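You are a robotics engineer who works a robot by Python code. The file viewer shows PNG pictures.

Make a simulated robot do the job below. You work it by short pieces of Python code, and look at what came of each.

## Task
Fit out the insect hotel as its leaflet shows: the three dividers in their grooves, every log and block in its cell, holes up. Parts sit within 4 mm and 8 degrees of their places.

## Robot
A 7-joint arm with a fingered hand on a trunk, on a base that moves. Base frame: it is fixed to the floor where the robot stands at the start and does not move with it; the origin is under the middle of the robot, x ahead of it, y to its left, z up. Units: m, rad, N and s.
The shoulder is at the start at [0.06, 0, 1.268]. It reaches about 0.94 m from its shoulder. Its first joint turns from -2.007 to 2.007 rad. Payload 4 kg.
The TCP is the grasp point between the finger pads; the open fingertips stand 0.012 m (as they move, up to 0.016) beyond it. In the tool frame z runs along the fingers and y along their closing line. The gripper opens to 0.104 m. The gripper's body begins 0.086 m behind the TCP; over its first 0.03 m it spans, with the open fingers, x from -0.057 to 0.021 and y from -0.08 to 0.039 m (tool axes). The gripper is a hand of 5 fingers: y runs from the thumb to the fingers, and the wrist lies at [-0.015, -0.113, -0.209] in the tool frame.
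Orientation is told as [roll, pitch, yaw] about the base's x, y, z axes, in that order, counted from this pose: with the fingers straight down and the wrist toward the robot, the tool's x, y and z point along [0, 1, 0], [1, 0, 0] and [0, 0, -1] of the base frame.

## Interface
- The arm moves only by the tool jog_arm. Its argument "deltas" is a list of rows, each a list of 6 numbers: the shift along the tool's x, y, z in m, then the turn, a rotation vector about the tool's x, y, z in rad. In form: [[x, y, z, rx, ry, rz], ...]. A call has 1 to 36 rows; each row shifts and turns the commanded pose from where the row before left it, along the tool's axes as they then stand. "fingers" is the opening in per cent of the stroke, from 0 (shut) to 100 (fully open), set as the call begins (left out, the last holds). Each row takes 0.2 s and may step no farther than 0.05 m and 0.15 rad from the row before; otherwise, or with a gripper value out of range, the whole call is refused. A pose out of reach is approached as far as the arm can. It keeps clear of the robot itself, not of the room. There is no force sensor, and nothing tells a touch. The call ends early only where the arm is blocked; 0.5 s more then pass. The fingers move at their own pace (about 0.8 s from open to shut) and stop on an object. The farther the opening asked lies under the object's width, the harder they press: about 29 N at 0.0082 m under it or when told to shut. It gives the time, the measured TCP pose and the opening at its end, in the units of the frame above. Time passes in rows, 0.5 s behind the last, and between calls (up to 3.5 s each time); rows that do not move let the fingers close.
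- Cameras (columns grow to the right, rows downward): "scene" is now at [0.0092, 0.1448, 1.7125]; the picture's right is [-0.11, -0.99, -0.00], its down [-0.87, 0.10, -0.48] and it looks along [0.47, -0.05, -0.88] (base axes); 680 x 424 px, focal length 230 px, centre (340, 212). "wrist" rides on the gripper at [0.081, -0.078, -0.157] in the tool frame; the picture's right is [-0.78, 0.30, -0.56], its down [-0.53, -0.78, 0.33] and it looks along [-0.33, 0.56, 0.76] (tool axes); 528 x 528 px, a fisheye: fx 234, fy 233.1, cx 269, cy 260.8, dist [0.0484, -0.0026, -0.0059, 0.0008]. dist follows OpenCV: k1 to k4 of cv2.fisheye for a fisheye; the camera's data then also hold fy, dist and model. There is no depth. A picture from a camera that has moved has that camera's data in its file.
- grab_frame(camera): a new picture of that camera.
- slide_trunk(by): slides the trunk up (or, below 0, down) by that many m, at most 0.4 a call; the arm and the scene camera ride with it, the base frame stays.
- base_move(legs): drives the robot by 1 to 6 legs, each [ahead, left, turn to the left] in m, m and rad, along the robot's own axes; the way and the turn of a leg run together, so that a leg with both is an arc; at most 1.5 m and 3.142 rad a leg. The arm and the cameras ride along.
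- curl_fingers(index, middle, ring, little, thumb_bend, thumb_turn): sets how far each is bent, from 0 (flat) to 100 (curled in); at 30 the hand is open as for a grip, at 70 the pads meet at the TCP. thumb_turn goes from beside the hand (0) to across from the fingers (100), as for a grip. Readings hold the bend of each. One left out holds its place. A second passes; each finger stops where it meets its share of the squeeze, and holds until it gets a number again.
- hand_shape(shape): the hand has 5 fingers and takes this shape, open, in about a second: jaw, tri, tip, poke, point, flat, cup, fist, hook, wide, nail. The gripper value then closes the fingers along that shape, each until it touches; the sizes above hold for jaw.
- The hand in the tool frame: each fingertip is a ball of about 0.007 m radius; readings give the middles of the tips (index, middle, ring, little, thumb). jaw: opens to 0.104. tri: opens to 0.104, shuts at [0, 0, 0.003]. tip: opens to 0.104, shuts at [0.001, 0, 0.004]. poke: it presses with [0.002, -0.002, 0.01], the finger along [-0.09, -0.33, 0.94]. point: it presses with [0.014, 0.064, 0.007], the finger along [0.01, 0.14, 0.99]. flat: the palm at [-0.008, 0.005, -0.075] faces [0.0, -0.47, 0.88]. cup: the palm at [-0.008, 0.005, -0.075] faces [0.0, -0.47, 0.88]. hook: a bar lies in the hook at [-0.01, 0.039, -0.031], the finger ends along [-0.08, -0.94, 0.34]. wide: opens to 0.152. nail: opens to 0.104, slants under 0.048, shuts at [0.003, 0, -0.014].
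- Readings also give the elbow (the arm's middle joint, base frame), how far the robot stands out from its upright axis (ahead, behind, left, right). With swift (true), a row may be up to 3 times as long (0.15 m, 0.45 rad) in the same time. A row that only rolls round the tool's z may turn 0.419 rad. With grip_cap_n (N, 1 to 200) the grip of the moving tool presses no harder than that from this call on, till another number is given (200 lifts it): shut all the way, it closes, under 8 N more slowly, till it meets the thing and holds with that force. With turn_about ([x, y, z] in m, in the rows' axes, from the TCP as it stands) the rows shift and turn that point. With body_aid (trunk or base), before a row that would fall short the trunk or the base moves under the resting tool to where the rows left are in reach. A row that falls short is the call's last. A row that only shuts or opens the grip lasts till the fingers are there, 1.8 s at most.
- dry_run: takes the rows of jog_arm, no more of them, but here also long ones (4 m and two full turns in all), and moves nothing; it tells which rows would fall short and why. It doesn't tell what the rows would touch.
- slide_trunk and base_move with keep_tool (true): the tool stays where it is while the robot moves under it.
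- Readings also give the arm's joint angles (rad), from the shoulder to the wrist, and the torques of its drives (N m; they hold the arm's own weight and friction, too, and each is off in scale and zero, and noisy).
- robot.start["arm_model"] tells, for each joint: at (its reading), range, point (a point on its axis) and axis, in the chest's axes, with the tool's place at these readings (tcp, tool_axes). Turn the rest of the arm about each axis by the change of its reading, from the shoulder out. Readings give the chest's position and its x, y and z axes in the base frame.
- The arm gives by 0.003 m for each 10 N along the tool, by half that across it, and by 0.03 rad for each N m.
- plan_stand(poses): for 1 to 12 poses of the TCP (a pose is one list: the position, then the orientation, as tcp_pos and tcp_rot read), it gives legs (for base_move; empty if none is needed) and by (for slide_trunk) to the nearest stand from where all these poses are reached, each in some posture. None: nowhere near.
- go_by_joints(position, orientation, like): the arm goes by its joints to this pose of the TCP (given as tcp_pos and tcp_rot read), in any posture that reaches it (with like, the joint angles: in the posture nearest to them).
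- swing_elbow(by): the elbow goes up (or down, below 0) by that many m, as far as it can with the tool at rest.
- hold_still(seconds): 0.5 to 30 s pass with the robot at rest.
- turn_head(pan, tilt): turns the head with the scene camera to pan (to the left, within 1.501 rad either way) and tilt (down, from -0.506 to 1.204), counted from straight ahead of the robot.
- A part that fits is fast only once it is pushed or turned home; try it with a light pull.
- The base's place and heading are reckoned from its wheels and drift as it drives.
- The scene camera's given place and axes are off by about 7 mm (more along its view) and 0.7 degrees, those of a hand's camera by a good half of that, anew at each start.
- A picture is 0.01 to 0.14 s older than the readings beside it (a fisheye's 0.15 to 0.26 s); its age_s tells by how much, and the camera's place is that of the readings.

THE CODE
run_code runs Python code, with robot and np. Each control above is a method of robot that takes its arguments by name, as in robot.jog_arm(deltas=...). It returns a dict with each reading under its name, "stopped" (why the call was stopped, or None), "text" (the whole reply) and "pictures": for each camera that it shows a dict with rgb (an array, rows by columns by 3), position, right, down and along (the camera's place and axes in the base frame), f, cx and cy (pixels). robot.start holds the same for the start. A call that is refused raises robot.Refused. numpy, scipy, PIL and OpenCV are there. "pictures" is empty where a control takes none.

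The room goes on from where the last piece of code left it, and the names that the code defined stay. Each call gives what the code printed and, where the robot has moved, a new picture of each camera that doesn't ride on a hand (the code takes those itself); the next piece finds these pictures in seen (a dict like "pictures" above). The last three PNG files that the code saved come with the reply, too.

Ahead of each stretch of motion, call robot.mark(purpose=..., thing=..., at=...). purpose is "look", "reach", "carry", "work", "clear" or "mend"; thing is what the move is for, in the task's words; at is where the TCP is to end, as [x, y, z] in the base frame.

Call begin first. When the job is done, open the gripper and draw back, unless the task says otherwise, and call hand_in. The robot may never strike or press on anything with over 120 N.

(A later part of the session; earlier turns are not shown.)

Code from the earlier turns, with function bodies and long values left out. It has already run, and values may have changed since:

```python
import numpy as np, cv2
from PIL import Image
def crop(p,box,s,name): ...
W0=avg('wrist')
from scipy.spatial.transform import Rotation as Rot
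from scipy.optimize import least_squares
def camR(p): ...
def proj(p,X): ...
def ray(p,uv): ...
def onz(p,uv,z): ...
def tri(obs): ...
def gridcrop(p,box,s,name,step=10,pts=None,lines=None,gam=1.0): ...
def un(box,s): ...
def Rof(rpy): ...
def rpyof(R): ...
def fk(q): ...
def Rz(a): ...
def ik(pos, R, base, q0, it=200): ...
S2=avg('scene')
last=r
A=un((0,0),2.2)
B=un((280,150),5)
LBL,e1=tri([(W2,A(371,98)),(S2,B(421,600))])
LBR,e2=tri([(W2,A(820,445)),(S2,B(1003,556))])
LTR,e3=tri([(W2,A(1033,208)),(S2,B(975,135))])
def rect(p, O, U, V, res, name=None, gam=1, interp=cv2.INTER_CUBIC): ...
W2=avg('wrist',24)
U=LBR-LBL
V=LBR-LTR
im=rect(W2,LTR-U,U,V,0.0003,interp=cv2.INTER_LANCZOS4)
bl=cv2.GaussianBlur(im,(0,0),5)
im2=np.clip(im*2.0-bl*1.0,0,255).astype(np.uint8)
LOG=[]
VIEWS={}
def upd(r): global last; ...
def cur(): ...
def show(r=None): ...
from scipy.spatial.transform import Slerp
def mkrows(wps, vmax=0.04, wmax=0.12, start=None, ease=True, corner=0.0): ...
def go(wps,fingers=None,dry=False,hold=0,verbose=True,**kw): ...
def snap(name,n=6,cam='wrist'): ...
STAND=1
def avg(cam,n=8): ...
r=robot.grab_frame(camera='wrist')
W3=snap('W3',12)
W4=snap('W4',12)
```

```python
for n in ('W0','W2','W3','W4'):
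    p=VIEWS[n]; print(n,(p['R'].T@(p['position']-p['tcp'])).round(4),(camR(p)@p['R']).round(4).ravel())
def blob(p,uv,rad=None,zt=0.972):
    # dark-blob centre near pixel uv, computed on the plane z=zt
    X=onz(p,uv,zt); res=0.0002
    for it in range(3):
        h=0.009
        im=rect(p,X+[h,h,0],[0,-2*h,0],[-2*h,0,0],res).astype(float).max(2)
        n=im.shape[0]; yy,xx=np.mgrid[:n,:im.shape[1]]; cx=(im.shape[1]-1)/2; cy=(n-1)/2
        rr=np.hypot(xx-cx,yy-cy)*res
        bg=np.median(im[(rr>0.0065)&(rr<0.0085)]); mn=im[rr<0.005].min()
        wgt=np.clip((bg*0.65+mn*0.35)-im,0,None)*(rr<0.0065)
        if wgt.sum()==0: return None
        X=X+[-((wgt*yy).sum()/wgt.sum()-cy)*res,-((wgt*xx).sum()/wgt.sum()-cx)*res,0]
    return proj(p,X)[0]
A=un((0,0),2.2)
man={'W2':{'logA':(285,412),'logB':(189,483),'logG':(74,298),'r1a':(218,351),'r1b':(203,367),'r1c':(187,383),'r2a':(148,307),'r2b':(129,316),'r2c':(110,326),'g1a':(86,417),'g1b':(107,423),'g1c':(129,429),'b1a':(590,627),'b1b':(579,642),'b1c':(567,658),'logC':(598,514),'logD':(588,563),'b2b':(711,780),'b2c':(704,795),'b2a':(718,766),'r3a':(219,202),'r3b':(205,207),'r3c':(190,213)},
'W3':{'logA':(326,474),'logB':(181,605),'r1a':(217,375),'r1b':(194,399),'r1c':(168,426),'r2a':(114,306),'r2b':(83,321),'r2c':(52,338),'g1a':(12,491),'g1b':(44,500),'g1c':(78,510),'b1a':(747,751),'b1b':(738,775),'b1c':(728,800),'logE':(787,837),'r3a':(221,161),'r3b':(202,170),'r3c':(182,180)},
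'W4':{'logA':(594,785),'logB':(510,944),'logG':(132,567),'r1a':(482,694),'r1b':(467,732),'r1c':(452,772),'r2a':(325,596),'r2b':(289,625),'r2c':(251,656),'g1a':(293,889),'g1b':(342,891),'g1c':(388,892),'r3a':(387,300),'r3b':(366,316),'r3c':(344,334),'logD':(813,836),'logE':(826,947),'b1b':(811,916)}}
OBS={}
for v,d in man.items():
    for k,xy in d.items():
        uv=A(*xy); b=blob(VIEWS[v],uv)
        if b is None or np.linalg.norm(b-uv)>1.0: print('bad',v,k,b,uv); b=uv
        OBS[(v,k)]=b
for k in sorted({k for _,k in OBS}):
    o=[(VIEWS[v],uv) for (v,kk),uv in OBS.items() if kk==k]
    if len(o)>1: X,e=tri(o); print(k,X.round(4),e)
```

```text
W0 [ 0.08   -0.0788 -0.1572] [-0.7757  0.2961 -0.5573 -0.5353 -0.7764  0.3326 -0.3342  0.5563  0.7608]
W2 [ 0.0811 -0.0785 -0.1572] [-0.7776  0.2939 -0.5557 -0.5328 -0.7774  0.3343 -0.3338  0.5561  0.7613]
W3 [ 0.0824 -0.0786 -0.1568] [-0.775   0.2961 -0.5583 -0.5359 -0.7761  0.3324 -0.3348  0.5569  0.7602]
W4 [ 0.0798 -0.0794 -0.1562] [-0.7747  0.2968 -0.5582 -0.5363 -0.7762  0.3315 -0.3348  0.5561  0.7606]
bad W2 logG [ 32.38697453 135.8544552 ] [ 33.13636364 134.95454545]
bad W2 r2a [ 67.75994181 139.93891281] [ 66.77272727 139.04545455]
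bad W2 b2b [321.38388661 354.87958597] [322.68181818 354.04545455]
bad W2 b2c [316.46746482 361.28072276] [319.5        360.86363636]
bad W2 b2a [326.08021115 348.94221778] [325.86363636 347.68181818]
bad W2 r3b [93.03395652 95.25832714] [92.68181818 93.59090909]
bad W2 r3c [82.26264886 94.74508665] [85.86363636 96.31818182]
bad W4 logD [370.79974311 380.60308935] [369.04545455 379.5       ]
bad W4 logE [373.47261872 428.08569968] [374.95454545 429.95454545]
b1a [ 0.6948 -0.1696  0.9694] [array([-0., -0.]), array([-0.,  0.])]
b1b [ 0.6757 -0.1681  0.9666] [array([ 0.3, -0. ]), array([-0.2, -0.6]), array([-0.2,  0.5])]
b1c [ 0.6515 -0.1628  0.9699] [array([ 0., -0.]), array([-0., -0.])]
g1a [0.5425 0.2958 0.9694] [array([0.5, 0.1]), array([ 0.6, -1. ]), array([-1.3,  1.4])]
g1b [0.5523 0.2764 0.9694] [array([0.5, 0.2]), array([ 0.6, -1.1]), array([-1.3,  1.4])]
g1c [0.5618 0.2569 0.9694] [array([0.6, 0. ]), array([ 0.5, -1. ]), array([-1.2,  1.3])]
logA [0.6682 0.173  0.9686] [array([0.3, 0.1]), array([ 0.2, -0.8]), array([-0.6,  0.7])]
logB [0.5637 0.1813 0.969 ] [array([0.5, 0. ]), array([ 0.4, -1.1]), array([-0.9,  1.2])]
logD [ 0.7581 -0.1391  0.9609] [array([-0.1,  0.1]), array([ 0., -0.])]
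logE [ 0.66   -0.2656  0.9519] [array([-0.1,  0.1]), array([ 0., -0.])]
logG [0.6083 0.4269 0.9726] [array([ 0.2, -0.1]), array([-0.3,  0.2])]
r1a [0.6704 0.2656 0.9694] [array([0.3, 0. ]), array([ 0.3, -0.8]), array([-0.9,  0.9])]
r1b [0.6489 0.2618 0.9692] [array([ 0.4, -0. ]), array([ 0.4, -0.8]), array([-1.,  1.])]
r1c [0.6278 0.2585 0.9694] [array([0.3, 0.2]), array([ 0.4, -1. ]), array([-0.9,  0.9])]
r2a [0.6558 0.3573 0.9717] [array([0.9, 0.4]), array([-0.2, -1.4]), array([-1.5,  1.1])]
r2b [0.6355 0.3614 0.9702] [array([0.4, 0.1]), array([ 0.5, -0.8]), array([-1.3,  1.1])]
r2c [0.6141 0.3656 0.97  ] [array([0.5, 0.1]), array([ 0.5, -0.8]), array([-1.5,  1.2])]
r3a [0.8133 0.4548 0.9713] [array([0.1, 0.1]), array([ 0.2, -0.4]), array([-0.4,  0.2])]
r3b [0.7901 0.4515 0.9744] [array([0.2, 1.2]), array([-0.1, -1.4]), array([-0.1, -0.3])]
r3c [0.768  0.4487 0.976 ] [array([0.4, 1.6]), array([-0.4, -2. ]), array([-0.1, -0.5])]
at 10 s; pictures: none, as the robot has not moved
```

```python
for k in [('W2','logG'),('W2','r2a'),('W2','b2b'),('W2','b2c'),('W2','b2a'),('W2','r3b'),('W2','r3c'),('W4','logD'),('W4','logE')]: OBS.pop(k,None)
# nominal mount
MT=np.mean([p['R'].T@(p['position']-p['tcp']) for p in VIEWS.values()],0)
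MR=Rot.from_matrix(np.array([(camR(p)@p['R']).T for p in VIEWS.values()])).mean().as_matrix()  # cam->tool
print(MT)
def toolpose(p,wc=0.5):
    # blend of the TCP reading and the pose implied by the picture's data
    Rc=Rot.from_matrix(camR(p).T@MR.T); Rr=Rot.from_matrix(p['R'])
    R=Rot.concatenate([Rc,Rr]).mean([wc,1-wc]).as_matrix()
    pc=p['position']-Rc.as_matrix()@MT
    return wc*pc+(1-wc)*p['tcp'],R
HE=np.zeros(6); DV={}
def mkcam(p,he=None,dv=None):
    he=HE if he is None else he; dv=np.zeros(6) if dv is None else dv
    if 'tp' not in p: p['tp']=toolpose(p)
    t,R=p['tp']; R=Rot.from_rotvec(dv[3:]).as_matrix()@R; t=t+dv[:3]
    Rc=R@Rot.from_rotvec(he[3:]).as_matrix()@MR
    q=dict(p); q['position']=t+R@(MT+he[:3]); q['right'],q['down'],q['along']=Rc.T; q['tt'],q['RR']=t,R
    return q
def V(n): return mkcam(VIEWS[n],HE,DV.get(n))
PTS={}
def BA(views,extra=None,sp=0.0005,sr=0.0012,flat=lambda k:True,verbose=True):
    global HE,ZT
    obs=[(v,k,uv) for (v,k),uv in OBS.items() if v in views]
    ks=sorted({k for _,k,_ in obs})
    X0=np.array([PTS[k] if k in PTS else onz(V([v for v,kk,_ in obs if kk==k][0]),[uv for v,kk,uv in obs if kk==k][0],0.97) for k in ks])
    byv={v:(np.array([ks.index(k) for vv,k,_ in obs if vv==v]),np.array([uv for vv,k,uv in obs if vv==v])) for v in views}
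    fl=np.array([bool(flat(k)) for k in ks]); nv=len(views)
    def f(x,parts=False):
        he=x[:6]; dv=x[6:6+6*nv].reshape(-1,6); zt=x[6+6*nv]; X=x[7+6*nv:].reshape(-1,3); res=[]; cams={}
        for i,v in enumerate(views):
            cams[v]=mkcam(VIEWS[v],he,dv[i])
            if len(byv[v][0]): res.append((proj(cams[v],X[byv[v][0]])-byv[v][1]).ravel()/0.25)
        if parts: return res
        res+= [he[:3]/0.003,he[3:]/0.006,(dv[:,:3]/sp).ravel(),(dv[:,3:]/sr).ravel(),(X[fl,2]-zt)/0.0002]
        if extra: res.append(extra(cams,he,dict(zip(ks,X))))
        return np.concatenate(res)
    x0=np.r_[HE,np.concatenate([DV.get(v,np.zeros(6)) for v in views]),0.97,X0.ravel()]
    s=least_squares(f,x0,loss='soft_l1',f_scale=2.0,x_scale=0.001); x=s.x
    HE=x[:6]; ZT=x[6+6*nv]
    for i,v in enumerate(views): DV[v]=x[6+6*i:12+6*i]
    for k,X in zip(ks,x[7+6*nv:].reshape(-1,3)): PTS[k]=X
    if verbose:
        sd=np.sqrt(np.diag(np.linalg.pinv(s.jac.T@s.jac)))
        print('HE mm',(HE[:3]*1e3).round(2),'deg',np.degrees(HE[3:]).round(2),'sd',(sd[:3]*1e3).round(2),np.degrees(sd[3:6]).round(2),'zt',round(ZT,4),round(sd[6+6*nv],4))
        for v,r in zip([v for v in views if len(byv[v][0])],f(x,True)): print(v,'rms px',round(float(np.sqrt(np.mean(r**2))*.25),2),'max',round(float(abs(r).max()*.25),2),(DV[v][:3]*1e3).round(1),np.degrees(DV[v][3:]).round(2))
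BA(['W2','W3','W4'])
for k,X in PTS.items(): print(k,X.round(4))
def tipcircles(c,tips=None,r=0.007):
    L=[]
    for t in (c['tips'] if tips is None else tips)[[0,1,4]]:
        X=c['tt']+c['RR']@t; d=X-c['position']; d/=np.linalg.norm(d); u=np.cross(d,[0,0,1.]); u/=np.linalg.norm(u); v=np.cross(d,u)
        a=np.linspace(0,2*np.pi,17); L.append(X+r*(np.outer(np.cos(a),u)+np.outer(np.sin(a),v)))
    return L
c=V('W4'); gridcrop(c,(225,230,325,350),9,'a.png',lines=tipcircles(c),gam=.7)
c=V('W3'); gridcrop(c,(225,230,325,350),9,'b.png',lines=tipcircles(c),gam=.7)
```

```text
[ 0.08081892 -0.07880749 -0.15685782]
HE mm [-0.24 -0.04  0.55] deg [-0.03 -0.11  0.46] sd [2.74 3.   2.92] [0.13 0.08 0.14] zt 0.9675 0.0027
W2 rms px 0.06 max 0.16 [-0.3 -0.1  0.1] [ 0.03  0.   -0.01]
W3 rms px 0.04 max 0.07 [ 0.8  0.3 -0.2] [ 0.01 -0.01 -0.01]
W4 rms px 0.04 max 0.14 [-0.3 -0.1  0.1] [-0.04  0.    0.01]
b1a [ 0.6944 -0.1739  0.9675]
b1b [ 0.6731 -0.1702  0.9674]
b1c [ 0.6511 -0.167   0.9675]
g1a [0.5439 0.295  0.9675]
g1b [0.5535 0.2753 0.9675]
g1c [0.563  0.2557 0.9675]
logA [0.6688 0.1703 0.9674]
logB [0.5643 0.1797 0.9675]
logC [ 0.815  -0.1253  0.9675]
logD [ 0.7518 -0.1408  0.9675]
logE [ 0.6508 -0.2471  0.9675]
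logG [0.6101 0.4276 0.9675]
r1a [0.6722 0.2633 0.9675]
r1b [0.6505 0.2597 0.9674]
r1c [0.6292 0.2566 0.9674]
r2a [0.6593 0.3559 0.9674]
r2b [0.6381 0.3603 0.9675]
r2c [0.6165 0.3647 0.9674]
r3a [0.8192 0.4542 0.9674]
r3b [0.7974 0.4518 0.9675]
r3c [0.7757 0.4494 0.9675]
at 10 s; pictures: a.png, b.png
```

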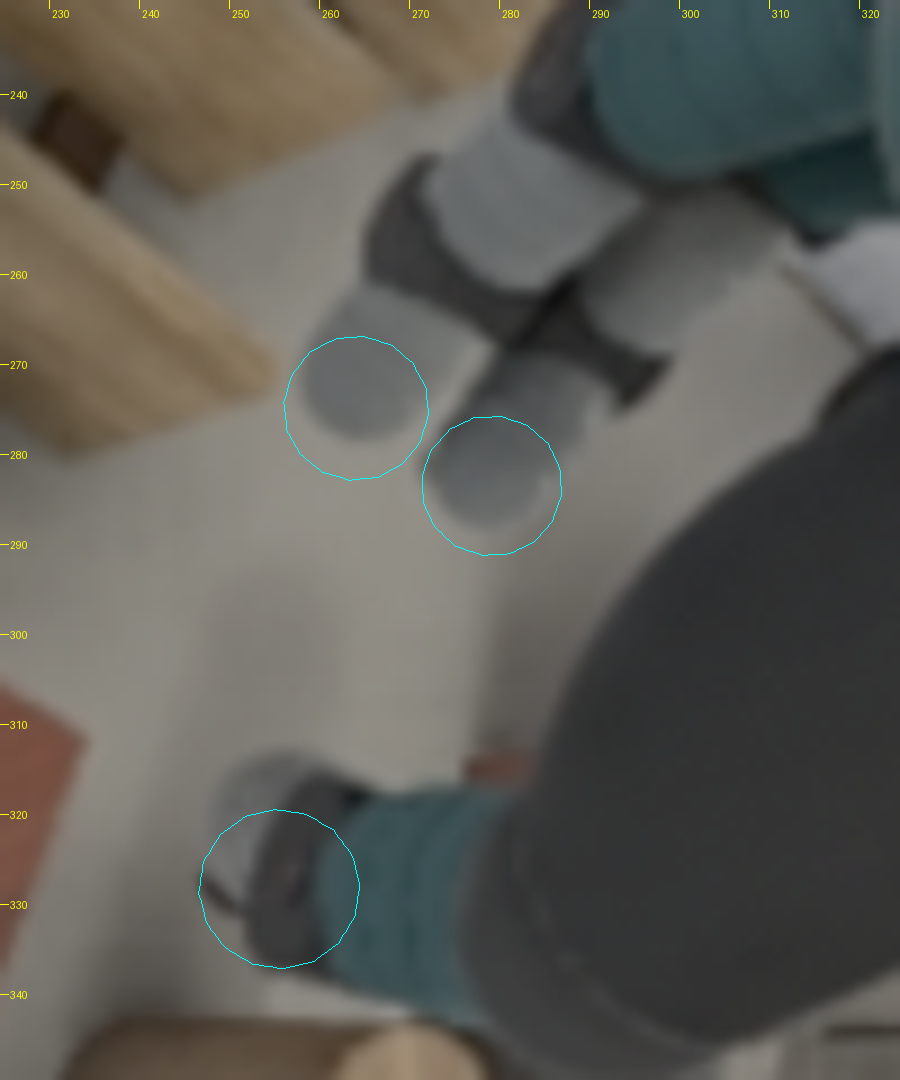

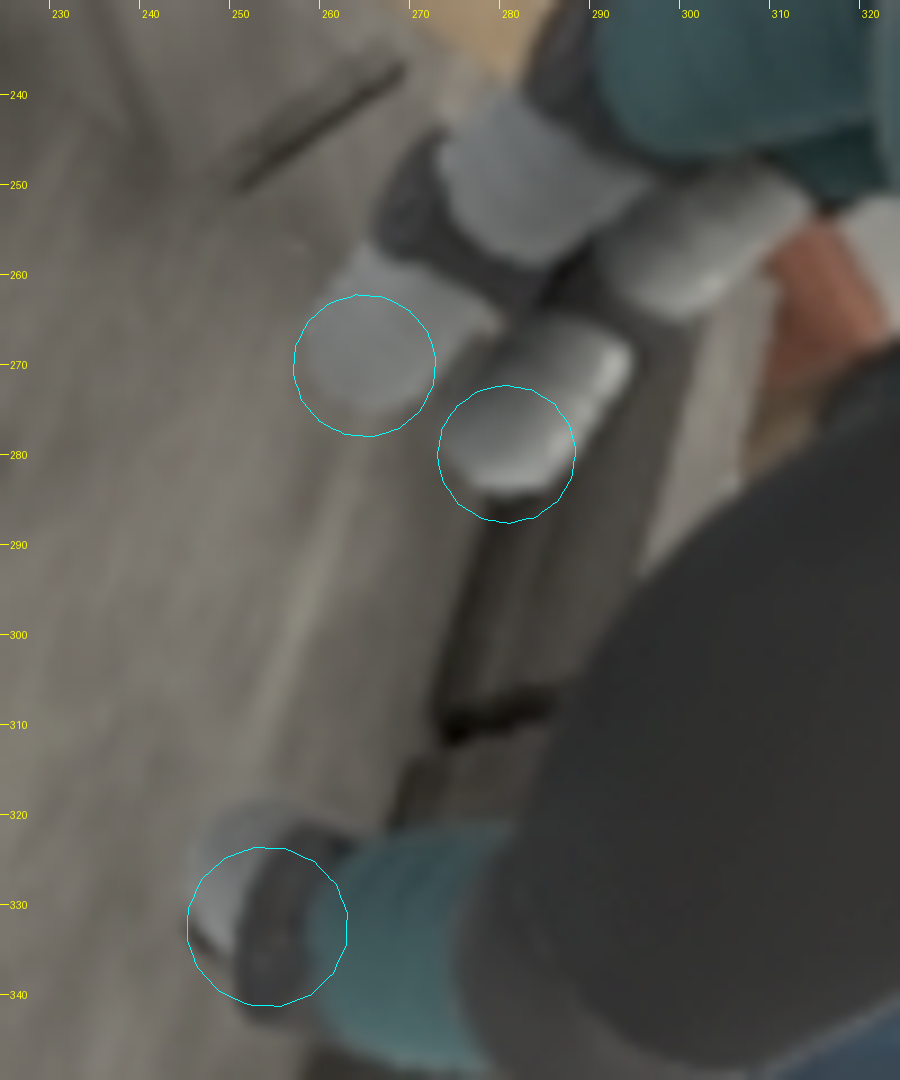

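```python
from PIL import ImageDraw
def topview(c,ctr,hx,hy,z,res,yaw=0.0,gam=0.7,lines=None,tick=0.01):
    ex=np.array([np.cos(yaw),np.sin(yaw),0]); ey=np.array([-np.sin(yaw),np.cos(yaw),0]); C0=np.array([ctr[0],ctr[1],z])
    O=C0+hx*ex+hy*ey
    im=Image.fromarray(rect(c,O,-2*hy*ey,-2*hx*ex,res,gam=gam)); d=ImageDraw.Draw(im)
    W,H=im.size
    f=lambda a,b:((hy-b)/(2*hy)*W,(hx-a)/(2*hx)*H)
    for k in range(-int(hx/tick),int(hx/tick)+1):
        y=f(k*tick,0)[1]; d.line([0,y,6,y],fill=(255,255,0)); d.text((8,y-5),str(int(round(k*tick*1000))),fill=(255,255,0))
    for k in range(-int(hy/tick),int(hy/tick)+1):
        x=f(0,k*tick)[0]; d.line([x,0,x,6],fill=(255,255,0)); d.text((x-6,8),str(int(round(k*tick*1000))),fill=(255,255,0))
    if lines is not None:
        for L in lines:
            L=np.array(L,float)
            if L.shape[1]==2: L=np.c_[L,np.full(len(L),z)]
            dd=L-c['position']; L=c['position']+dd*((z-c['position'][2])/dd[:,2:3])
            d.line([f((q-C0)@ex,(q-C0)@ey) for q in L],fill=(0,255,255),width=1)
    return im
def hcat(ims,name):
    W=sum(i.width for i in ims); H=max(i.height for i in ims); o=Image.new('RGB',(W,H)); x=0
    for i in ims: o.paste(i,(x,0)); x+=i.width
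    o.save(name)
hcat([topview(V(n),(0.65,0.012),0.15,0.11,0.965,0.0003,yaw=0.1) for n in ('W2','W3')],'a.png')
hcat([topview(V(n),(0.65,0.012),0.15,0.11,0.965,0.0003,yaw=0.1) for n in ('W4',)],'b.png')
gridcrop(V('W4'),(130,115,310,295),6.5,'c.png',gam=.7)
```

```text
at 10 s; pictures: a.png, b.png, c.png
```

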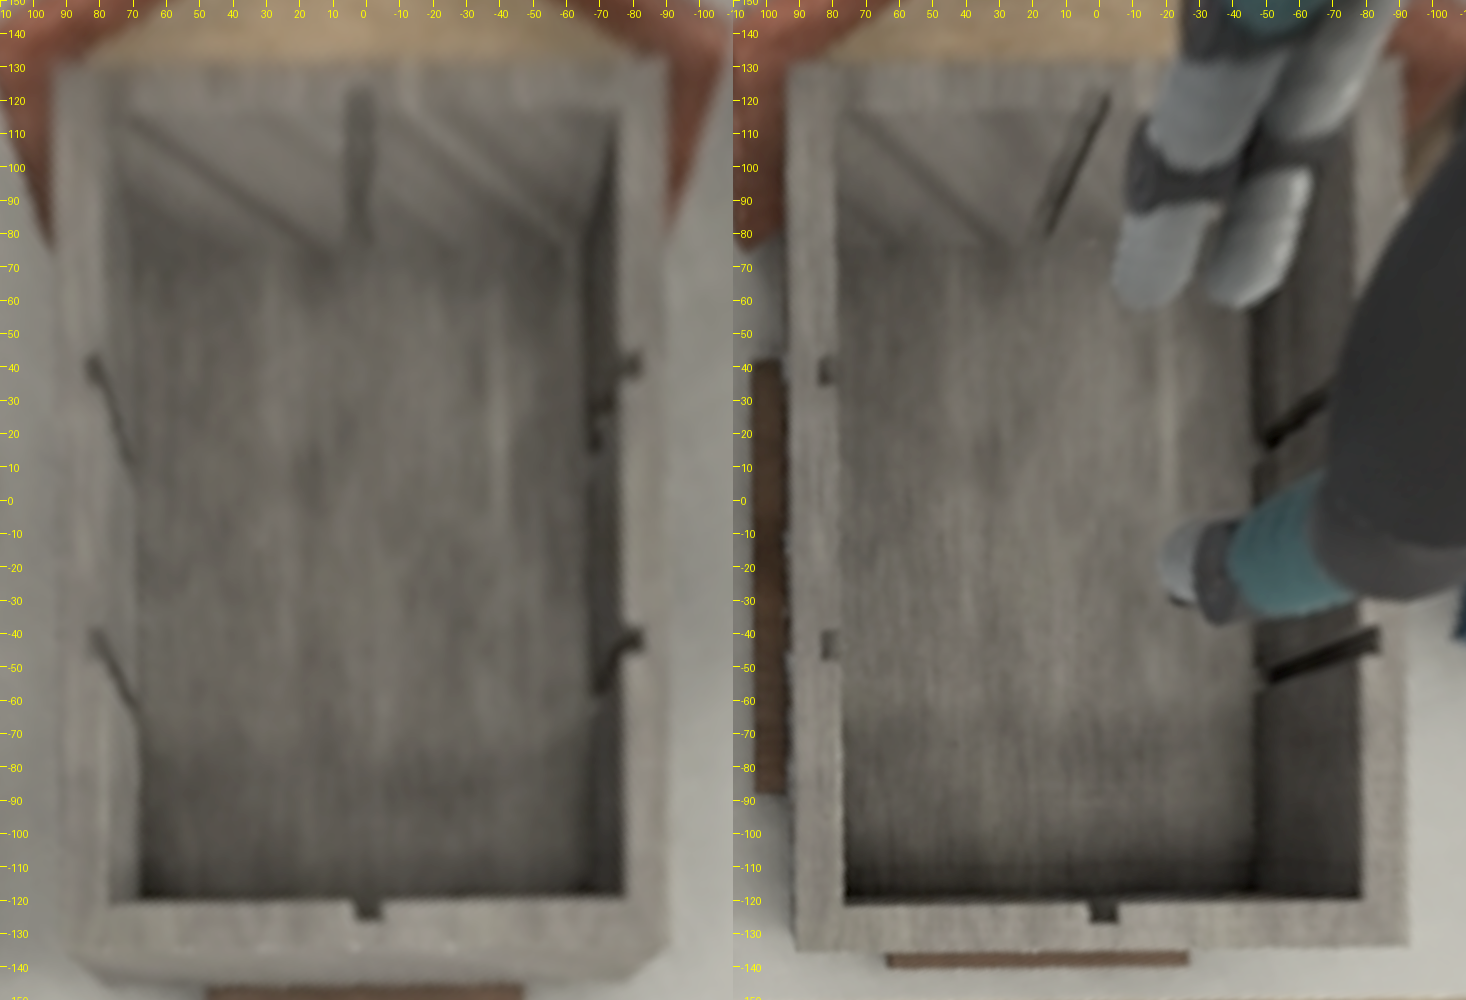

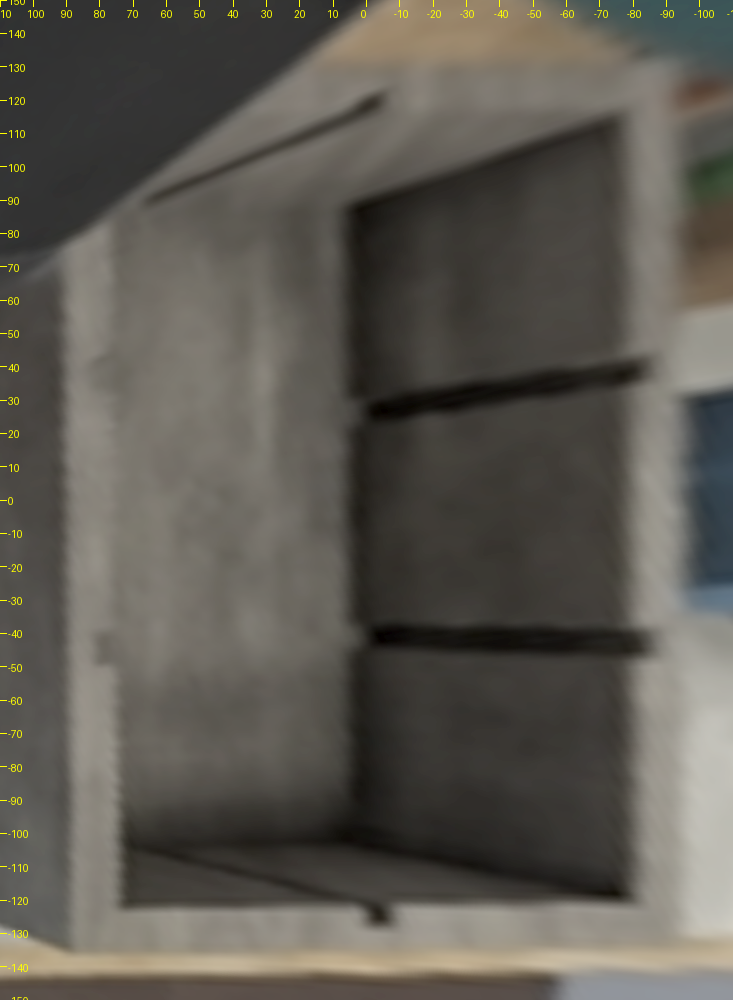

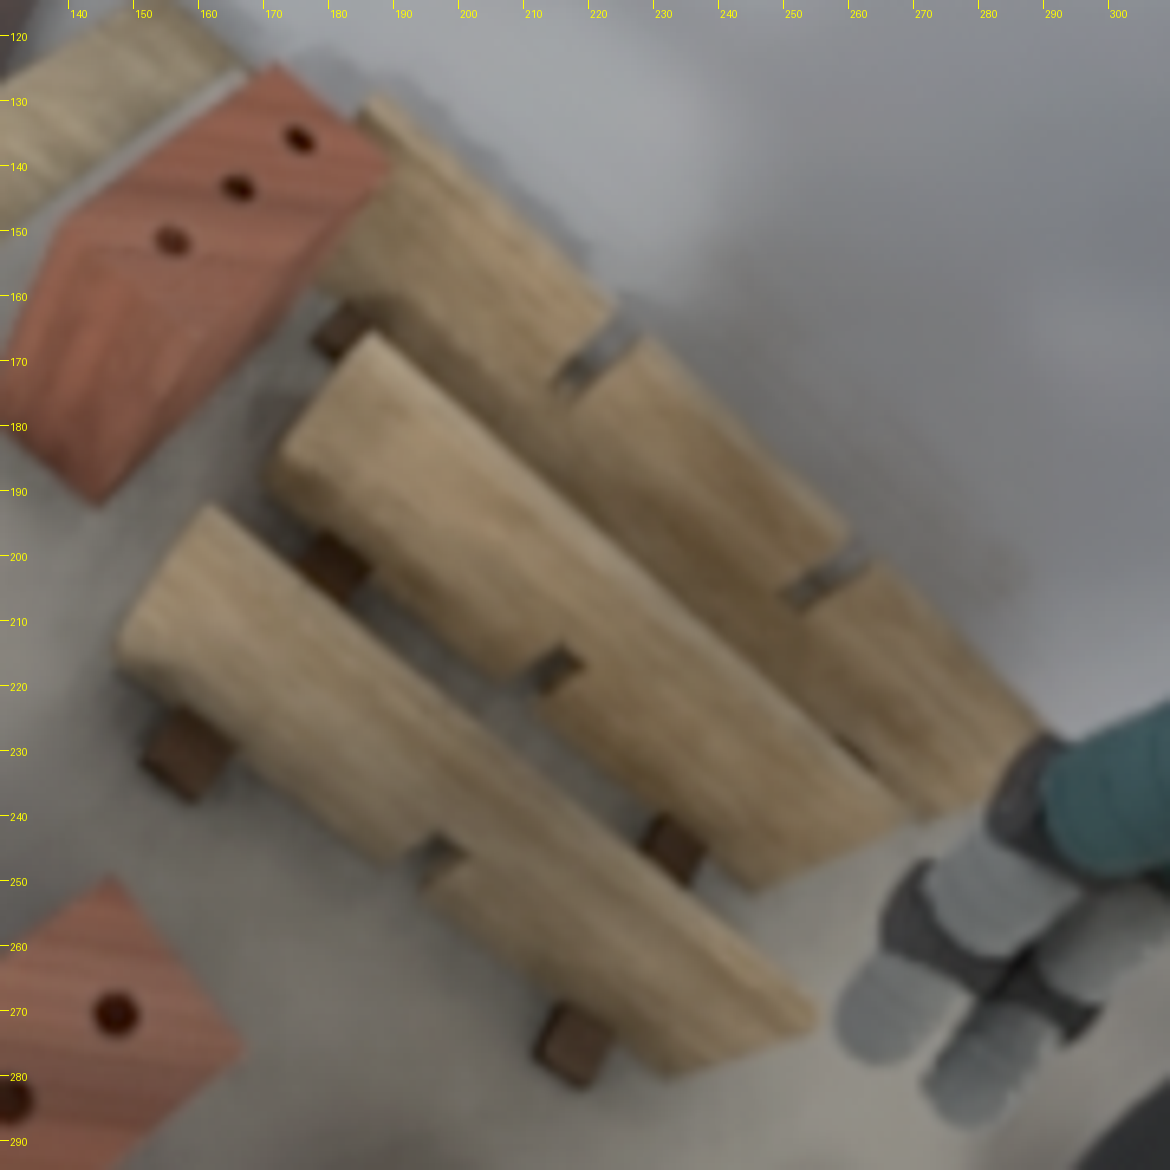

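```python
from scipy.ndimage import map_coordinates
def handmask():
    m=np.zeros((528,528),np.uint8)
    poly=np.array([(565,590),(585,545),(625,500),(730,460),(790,470),(870,530),(960,630),(1161,620),(1161,1161),(960,1060),(915,1000),(840,870),(780,790),(760,730),(640,790),(560,770),(530,720),(550,680),(610,680),(600,640)])/2.2
    cv2.fillPoly(m,[poly.astype(np.int32)],1)
    yy,xx=np.mgrid[:528,:528]; m[np.hypot(xx-269,yy-260.8)>262]=1
    return m
HM=handmask()
def edgeobs(c,seg,rng=2.5,step=2.5,thr=3.0,mask=True,trim=0.08):
    a,b=np.array(seg[0],float),np.array(seg[1],float)
    L=np.linalg.norm(np.diff(proj(c,[a,b]),axis=0)); n=max(2,int(L/step)); ts=np.linspace(trim,1-trim,n)
    X=a+ts[:,None]*(b-a); uv=proj(c,X); tg=proj(c,X+(b-a)*1e-3)-uv; tg/=np.linalg.norm(tg,axis=1)[:,None]; nr=np.c_[-tg[:,1],tg[:,0]]
    s=np.arange(-rng-1,rng+1.01,0.25); out=[]; img=c['rgb'].astype(np.float32)
    for t,u,g,nn in zip(ts,uv,tg,nr):
        if not(3<u[0]<img.shape[1]-4 and 3<u[1]<img.shape[0]-4): continue
        if mask is not False and c.get('model')=='fisheye' and (HM if mask is True else mask)[int(u[1]),int(u[0])]: continue
        P=u+s[:,None,None]*nn+np.array([-1,0,1.])[None,:,None]*g
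        pr=cv2.remap(img,P[...,0].astype(np.float32),P[...,1].astype(np.float32),cv2.INTER_CUBIC).mean(1)
        gr=np.linalg.norm(pr[4:]-pr[:-4],axis=1); ss=s[2:-2]
        i=np.argmax(gr*(abs(ss)<=rng))
        if gr[i]<thr or abs(ss[i])>=rng: continue
        w=np.clip(gr[max(0,i-4):i+5]-0.6*gr[i],0,None); d=(w*ss[max(0,i-4):i+5]).sum()/w.sum()
        out.append((t,u+d*nn,nn,min(1,gr[i]/12)))
    return out
def edgefit(model,x0,cams,sig,rngs=(3,2,1.5),verbose=True,names=None,mask=True,thr=3.0):
    # model(x,viewname)->list of segments ; sig: prior sigma per parameter
    x=np.array(x0,float); xp=x.copy(); sig=np.array(sig,float)
    for rng in rngs:
        O={}
        for v,c in cams.items():
            o=[(j,)+e for j,sg in enumerate(model(x,v)) for e in edgeobs(c,sg,rng,mask=mask,thr=thr)]
            if o: O[v]=[np.array([e[i] for e in o]) for i in range(5)]
        def f(x,parts=False):
            res=[]
            for v,(j,t,uv,nn,w) in O.items():
                S=np.array(model(x,v),float); X=S[j,0]+t[:,None]*(S[j,1]-S[j,0])
                res.append(((proj(cams[v],X)-uv)*nn).sum(1)*(1 if parts else w/0.3))
            if parts: return res
            return np.concatenate(res+[(x-xp)/sig])
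        s=least_squares(f,x,loss='cauchy',f_scale=1.5,x_scale=sig); x=s.x
    if verbose:
        sd=np.sqrt(np.diag(np.linalg.pinv(s.jac.T@s.jac)))
        print(' '.join(f"{(names[i] if names else i)}={x[i]:.4f}({sd[i]*1e3:.1f})" for i in range(len(x))))
        print({v:(len(r),round(float(np.median(abs(r))),2)) for v,r in zip(O,f(x,True))})
    return x
def boxmodel(x,v):
    cx,cy,yaw,zr,hx,hy,w,gw,gd,gx,zf,zt=x
    T=lambda a,b,z:np.array([cx,cy,0])+Rz(yaw)@[a,b,z]
    S=[]
    def add(p,q): S.append([T(*p),T(*q)])
    g=gw/2
    for sx in (-1,1):
        add((sx*hx,g,zr),(sx*hx,hy,zr)); add((sx*hx,-g,zr),(sx*hx,-hy,zr))
        add((sx*(hx+w),-hy-w,zr),(sx*(hx+w),hy+w,zr))
        add((sx*(hx+gd),-g,zr),(sx*(hx+gd),g,zr))
        for s in (-1,1): add((sx*hx,s*g,zr),(sx*(hx+gd),s*g,zr))
    for sy in (-1,1):
        for a,b in ((-hx,-gx-g),(-gx+g,gx-g),(gx+g,hx)): add((a,sy*hy,zr),(b,sy*hy,zr))
        add((-hx-w,sy*(hy+w),zr),(hx+w,sy*(hy+w),zr))
        for sx in (-1,1):
            add((sx*gx-g,sy*(hy+gd),zr),(sx*gx+g,sy*(hy+gd),zr))
            for s in (-1,1): add((sx*gx+s*g,sy*hy,zr),(sx*gx+s*g,sy*(hy+gd),zr))
    if v in('W2','W3','W4'):
        for a,b in ((-hx,-gx-g),(-gx+g,gx-g),(gx+g,hx)): add((a,-hy,zf),(b,-hy,zf))
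    if v=='W4':
        add((-hx-w,hy+w,zt),(-0.09,hy+w,zt)); add((-hx-w,hy+w,zt),(-hx-w,hy+w,zr))
    if v=='W2': add((-hx-w,hy+w,zt),(-hx-w,.055,zt)); add((-hx-w,-hy-w,zt),(-hx-w,-.055,zt))
    return S
BN='cx cy yaw zr hx hy w gw gd gx zf zt'.split()
BX=edgefit(boxmodel,[0.648,0.0125,0.107,0.967,0.1185,0.078,0.014,0.0085,0.006,0.0405,0.909,0.898],{n:V(n) for n in('W2','W3','W4')},[.01,.01,.05,.01,.005,.005,.005,.003,.003,.003,.01,.01],names=BN)
gridcrop(V('W3'),(110,180,320,440),4.5,'a.png',gam=.7,lines=boxmodel(BX,'W3'))
gridcrop(V('W4'),(225,320,380,490),6,'b.png',gam=.7,lines=boxmodel(BX,'W4'))
gridcrop(V('W3'),(60,60,220,185),8,'c.png',gam=.7)
```

```text
cx=0.6472(0.1) cy=0.0130(0.0) yaw=0.1113(0.3) zr=0.9673(0.1) hx=0.1183(0.1) hy=0.0771(0.0) w=0.0141(0.0) gw=0.0093(0.2) gd=0.0060(0.1) gx=0.0409(0.1) zf=0.9099(0.1) zt=0.8983(0.2)
{'W2': (354, 0.26), 'W3': (390, 0.14), 'W4': (335, 0.11)}
at 10 s; pictures: a.png, b.png, c.png
```

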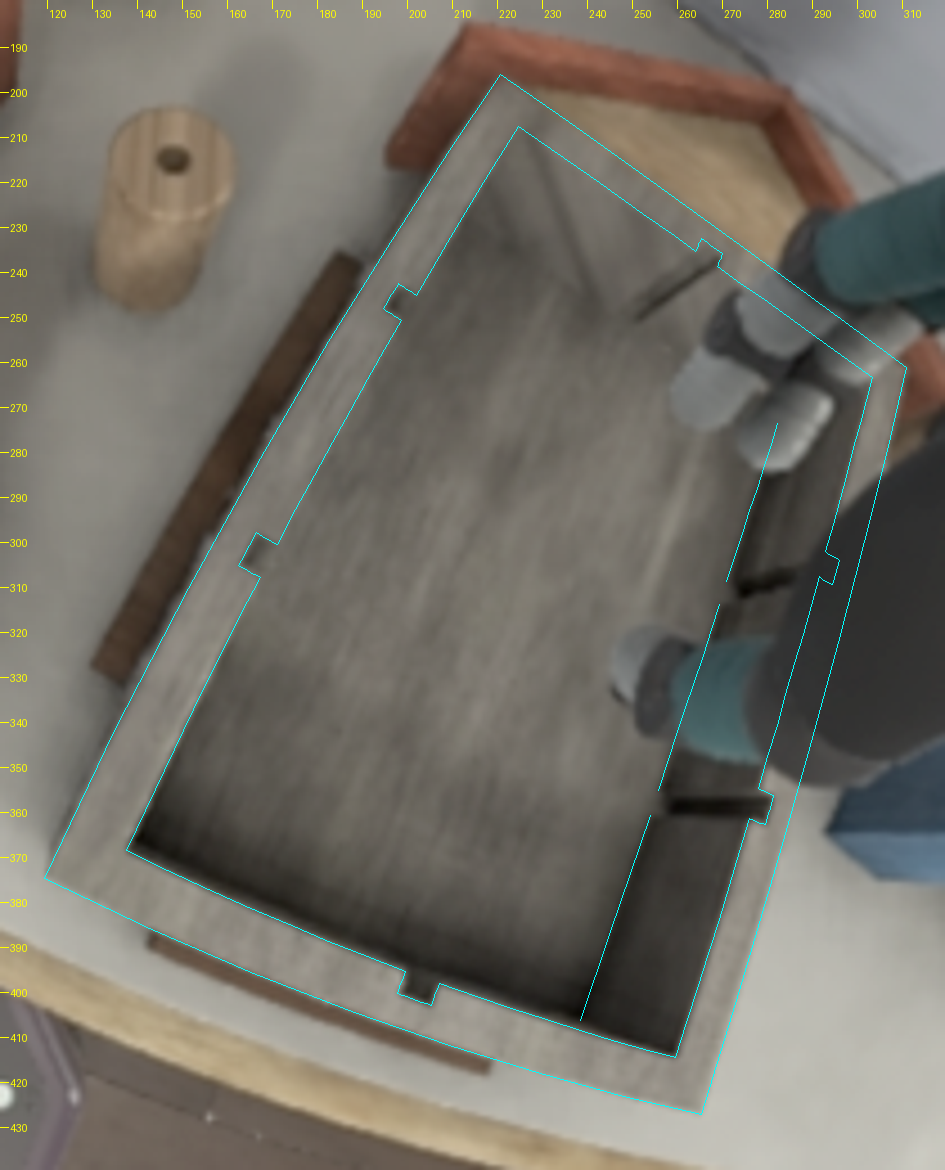

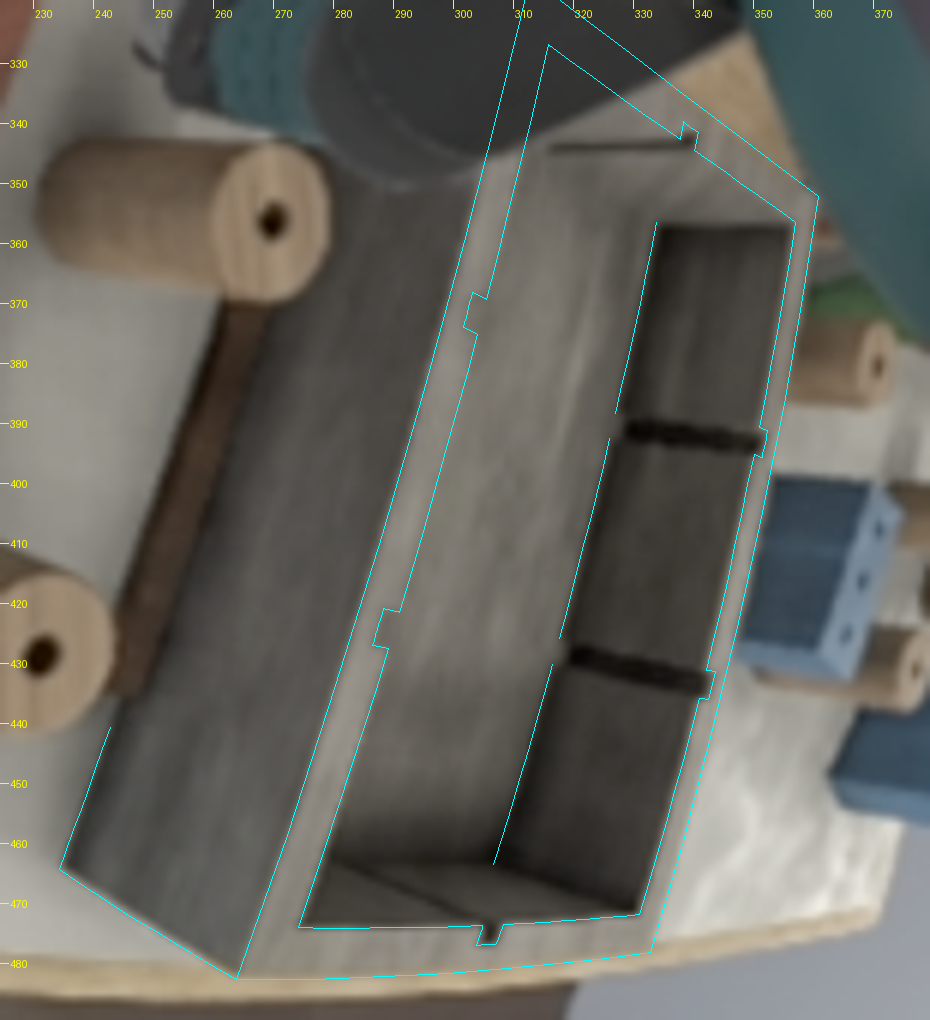

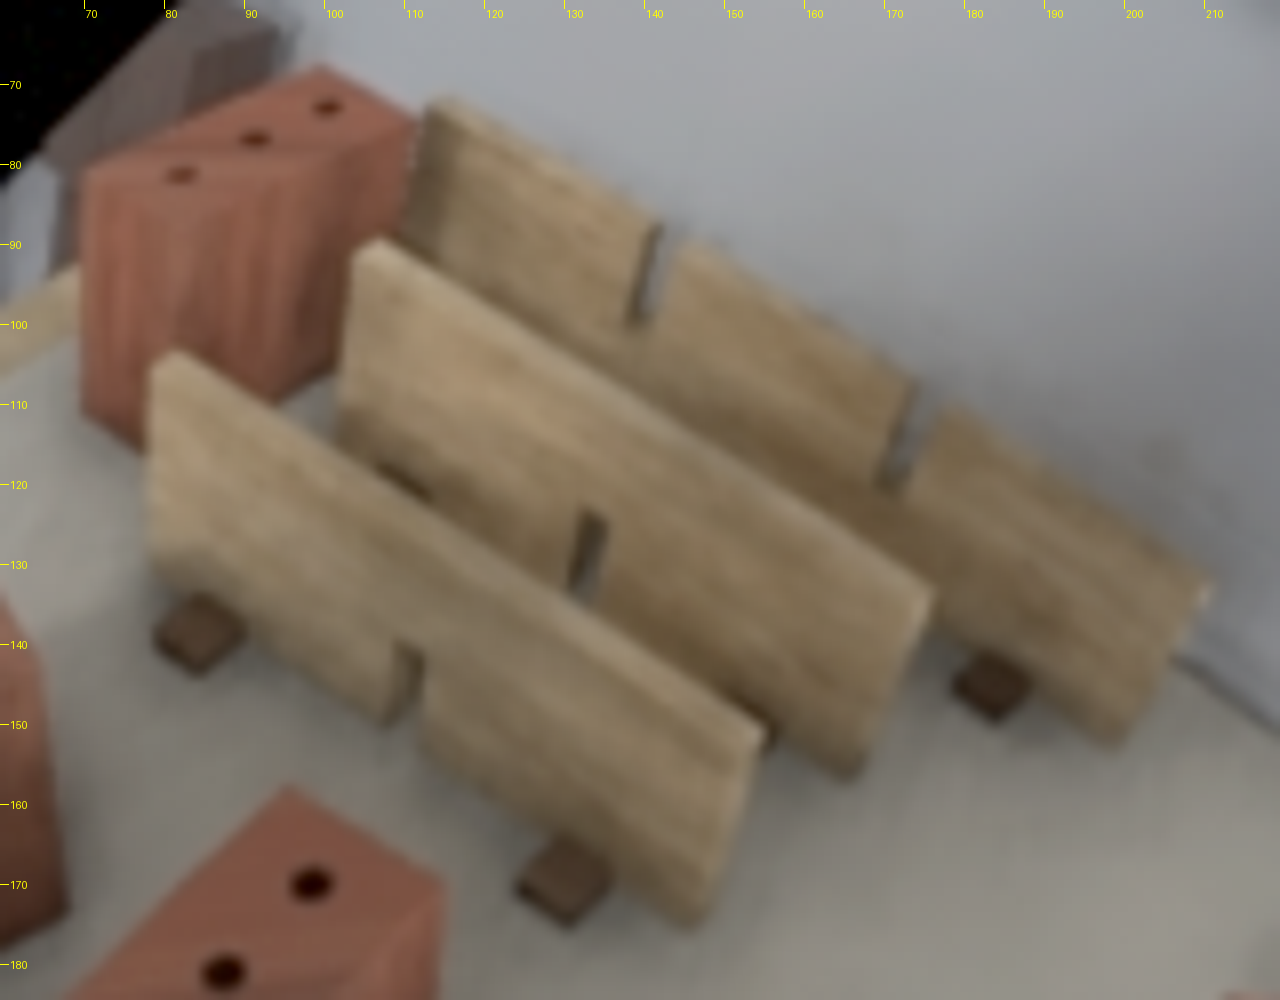

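```python
A=un((130,115),6.5); C=un((60,60),8)
c3,c4=V('W3'),V('W4')
for k,(a,b) in {'c1 TL back':((208,502),(174,349)),'c1 BR front':((668,1081),(690,932)),'c2 TL back':((372,329),(379,237)),'c2 BR':((752,894),(848,782)),'long TL':((378,92),(448,95)),'long BR':((925,823),(1113,747)),'c1 TR front':((817,1030),(760,742))}.items():
    print(k,tri([(c4,A(*a)),(c3,C(*b))]))
def divs(x,v):
    Ll,Lc,H,t,zt,sw=x[9:15]; S=[]
    for i,L in enumerate((Ll,Lc,Lc)):
        cx,cy,yaw=x[3*i:3*i+3]; T=lambda a,b,z:np.array([cx,cy,zt])+Rz(yaw)@[a,b,z]
        def add(p,q): S.append([T(*p),T(*q)])
        h=L/2; u=t/2
        if i==0:
            for a,b in((-h,-.041-sw/2),(-.041+sw/2,.041-sw/2),(.041+sw/2,h)): add((u,a,H),(u,b,H))
            add((-u,-h,0),(-u,-h+.02,0))
            if v!='W4': add((u,-h,0.02),(u,-h,H))
            else: add((-u,-h,0.0),(-u,-h,H/2))
            for s in(-1,1): add((-u,s*.041-sw/2,H*.6),(-u,s*.041-sw/2,H)) if v!='W4' else None
            add((-u,h,H*.6),(-u,h,H))
        else:
            add((u,-h,H),(u,h,H)); add((-u,-h,H),(-u,h,H))
            add((-u,h,0),(-u,h,H)); add((u if v!='W4' else -u,-h,0),(u if v!='W4' else -u,-h,H))
            add((-u,-h,H),(u,-h,H)); add((-u,h,H),(u,h,H))
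            add((-u,-h,0),(-u,-h+.018,0))
            if i==2 or v=='W4': add((-u,-.04,0),(-u,-.008,0)); add((-u,.008,0),(-u,.04,0))
    return S
DN='lx ly lyaw c2x c2y c2yaw c1x c1y c1yaw Ll Lc H t zt sw'.split()
x0=[0.875,0.337,0.11,0.815,0.33,0.11,0.755,0.323,0.11,0.245,0.163,0.057,0.008,0.898,0.01]
gridcrop(c4,(130,115,310,295),6.5,'a.png',gam=.7,lines=divs(x0,'W4'))
```

```text
c1 TL back (array([0.7470882 , 0.40665242, 0.95645012]), [array([-0.1,  0.1]), array([ 0.1, -0.1])])
c1 BR front (array([0.75823563, 0.24281712, 0.89937849]), [array([ 0.1, -0.1]), array([-0.1,  0.1])])
c2 TL back (array([0.80686794, 0.41343054, 0.9565254 ]), [array([-0.,  0.]), array([ 0., -0.])])
c2 BR (array([0.8182922 , 0.24969262, 0.89857656]), [array([ 0.2, -0.1]), array([-0.1,  0.1])])
long TL (array([0.86272788, 0.46035981, 0.95424124]), [array([ 0.1, -0.1]), array([-0.1,  0.1])])
long BR (array([0.88121273, 0.21614907, 0.90025904]), [array([-0.,  0.]), array([ 0., -0.])])
c1 TR front (array([0.76159958, 0.24158763, 0.9551279 ]), [array([ 0.8, -0.6]), array([-0.7,  0.7])])
at 10 s; pictures: a.png
```

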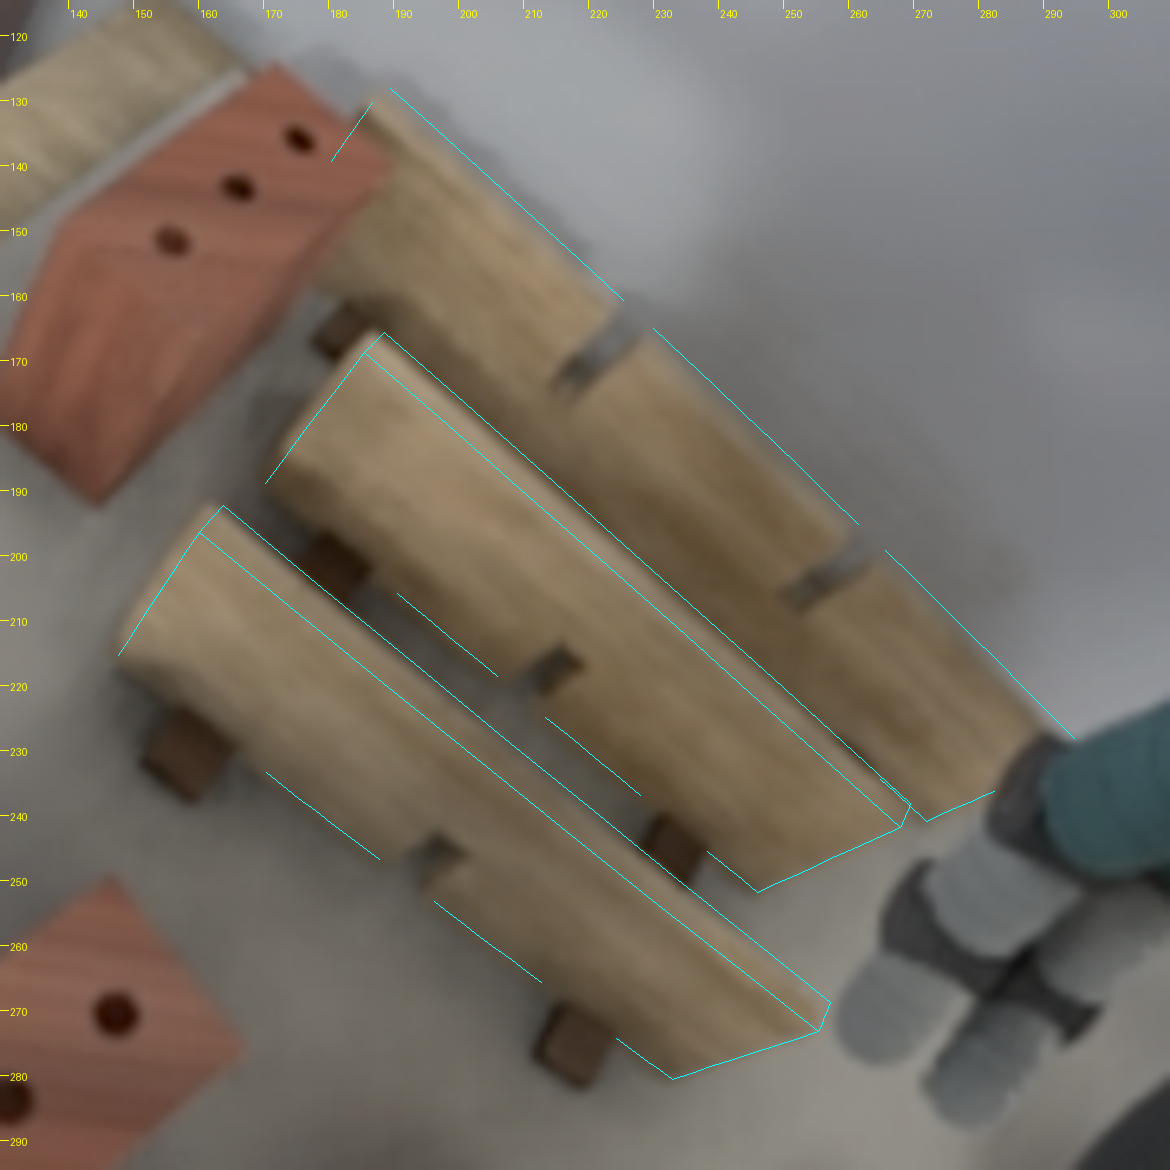

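```python
x0=[0.873,0.337,0.11,0.813,0.331,0.11,0.753,0.324,0.11,0.245,0.164,0.057,0.006,0.898,0.01]
DX=edgefit(divs,x0,{n:V(n) for n in('W3','W4')},[.005,.005,.03]*3+[.004,.004,.004,.002,.001,.002],names=DN,rngs=(2,1.5,1.2))
A=un((0,0),2.2); c2=V('W2')
print('shelf FL bottom',tri([(c2,A(315,118)),(c4,A(958,498))]))
print('shelf FL top',tri([(c2,A(316,99)),(c4,A(1003,484))]))
print('shelf FR bottom',tri([(c2,A(820,497)),(c3,A(1046,612))]))
print('shelf BL bottom',onz(c4,A(882,272),1.186))
print('bracket L low',tri([(c3,A(580,133)),(c4,A(812,385))]))
print('bracket R low',tri([(c3,A(882,420)),(c4,A(955,633))]))
print('table back L',onz(c4,A(340,250),0.898), 'back edge',onz(c3,A(470,316),.898),onz(c3,A(600,415),.898),onz(c2,A(600,462),.898))
print('roof', tri([(c3,A(472,407)),(c2,A(383,372))]), tri([(c3,A(627,438)),(c2,A(505,394))]))
gridcrop(c4,(130,115,310,295),6.5,'a.png',gam=.7,lines=divs(DX,'W4'))
gridcrop(c3,(60,60,220,185),8,'b.png',gam=.7,lines=divs(DX,'W3'))
S4=avg('scene'); gridcrop(S4,(290,230,560,360),5,'c.png',gam=.8)
```

```text
lx=0.8716(0.2) ly=0.3377(0.3) lyaw=0.1098(1.5) c2x=0.8126(0.2) c2y=0.3311(0.1) c2yaw=0.1156(1.7) c1x=0.7532(0.1) c1y=0.3244(0.1) c1yaw=0.1118(1.2) Ll=0.2442(0.7) Lc=0.1640(0.2) H=0.0574(0.2) t=0.0086(0.1) zt=0.8976(0.3) sw=0.0093(0.9)
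{'W3': (255, 0.16), 'W4': (323, 0.18)}
shelf FL bottom (array([0.72625963, 0.25425776, 1.18818361]), [array([ 0.2, -0.5]), array([-0.8,  0.8])])
shelf FL top (array([0.72316719, 0.25623433, 1.20347789]), [array([ 0.2, -0.8]), array([-1.3,  1.2])])
shelf FR bottom (array([ 0.78249648, -0.21272736,  1.18863622]), [array([-0.4,  0.9]), array([ 0.6, -1.1])])
shelf BL bottom [1.01826744 0.25744518 1.186     ]
bracket L low (array([0.94287734, 0.22592241, 1.10444359]), [array([ 0.2, -0.3]), array([-0.3,  0.2])])
bracket R low (array([ 0.97921648, -0.12570532,  1.11003513]), [array([ 1.6, -1.5]), array([-1.6,  0.9])])
table back L [0.89121673 0.54136572 0.898     ] back edge [0.93628802 0.21583686 0.898     ] [0.95075818 0.05235039 0.898     ] [ 0.95575257 -0.1103975   0.898     ]
roof (array([0.76191931, 0.13517657, 0.98388574]), [array([-0.1,  0.2]), array([ 0. , -0.1])]) (array([0.85182889, 0.03571184, 0.97685312]), [array([ 0., -0.]), array([-0.,  0.])])
at 10 s; pictures: a.png, b.png, c.png
```

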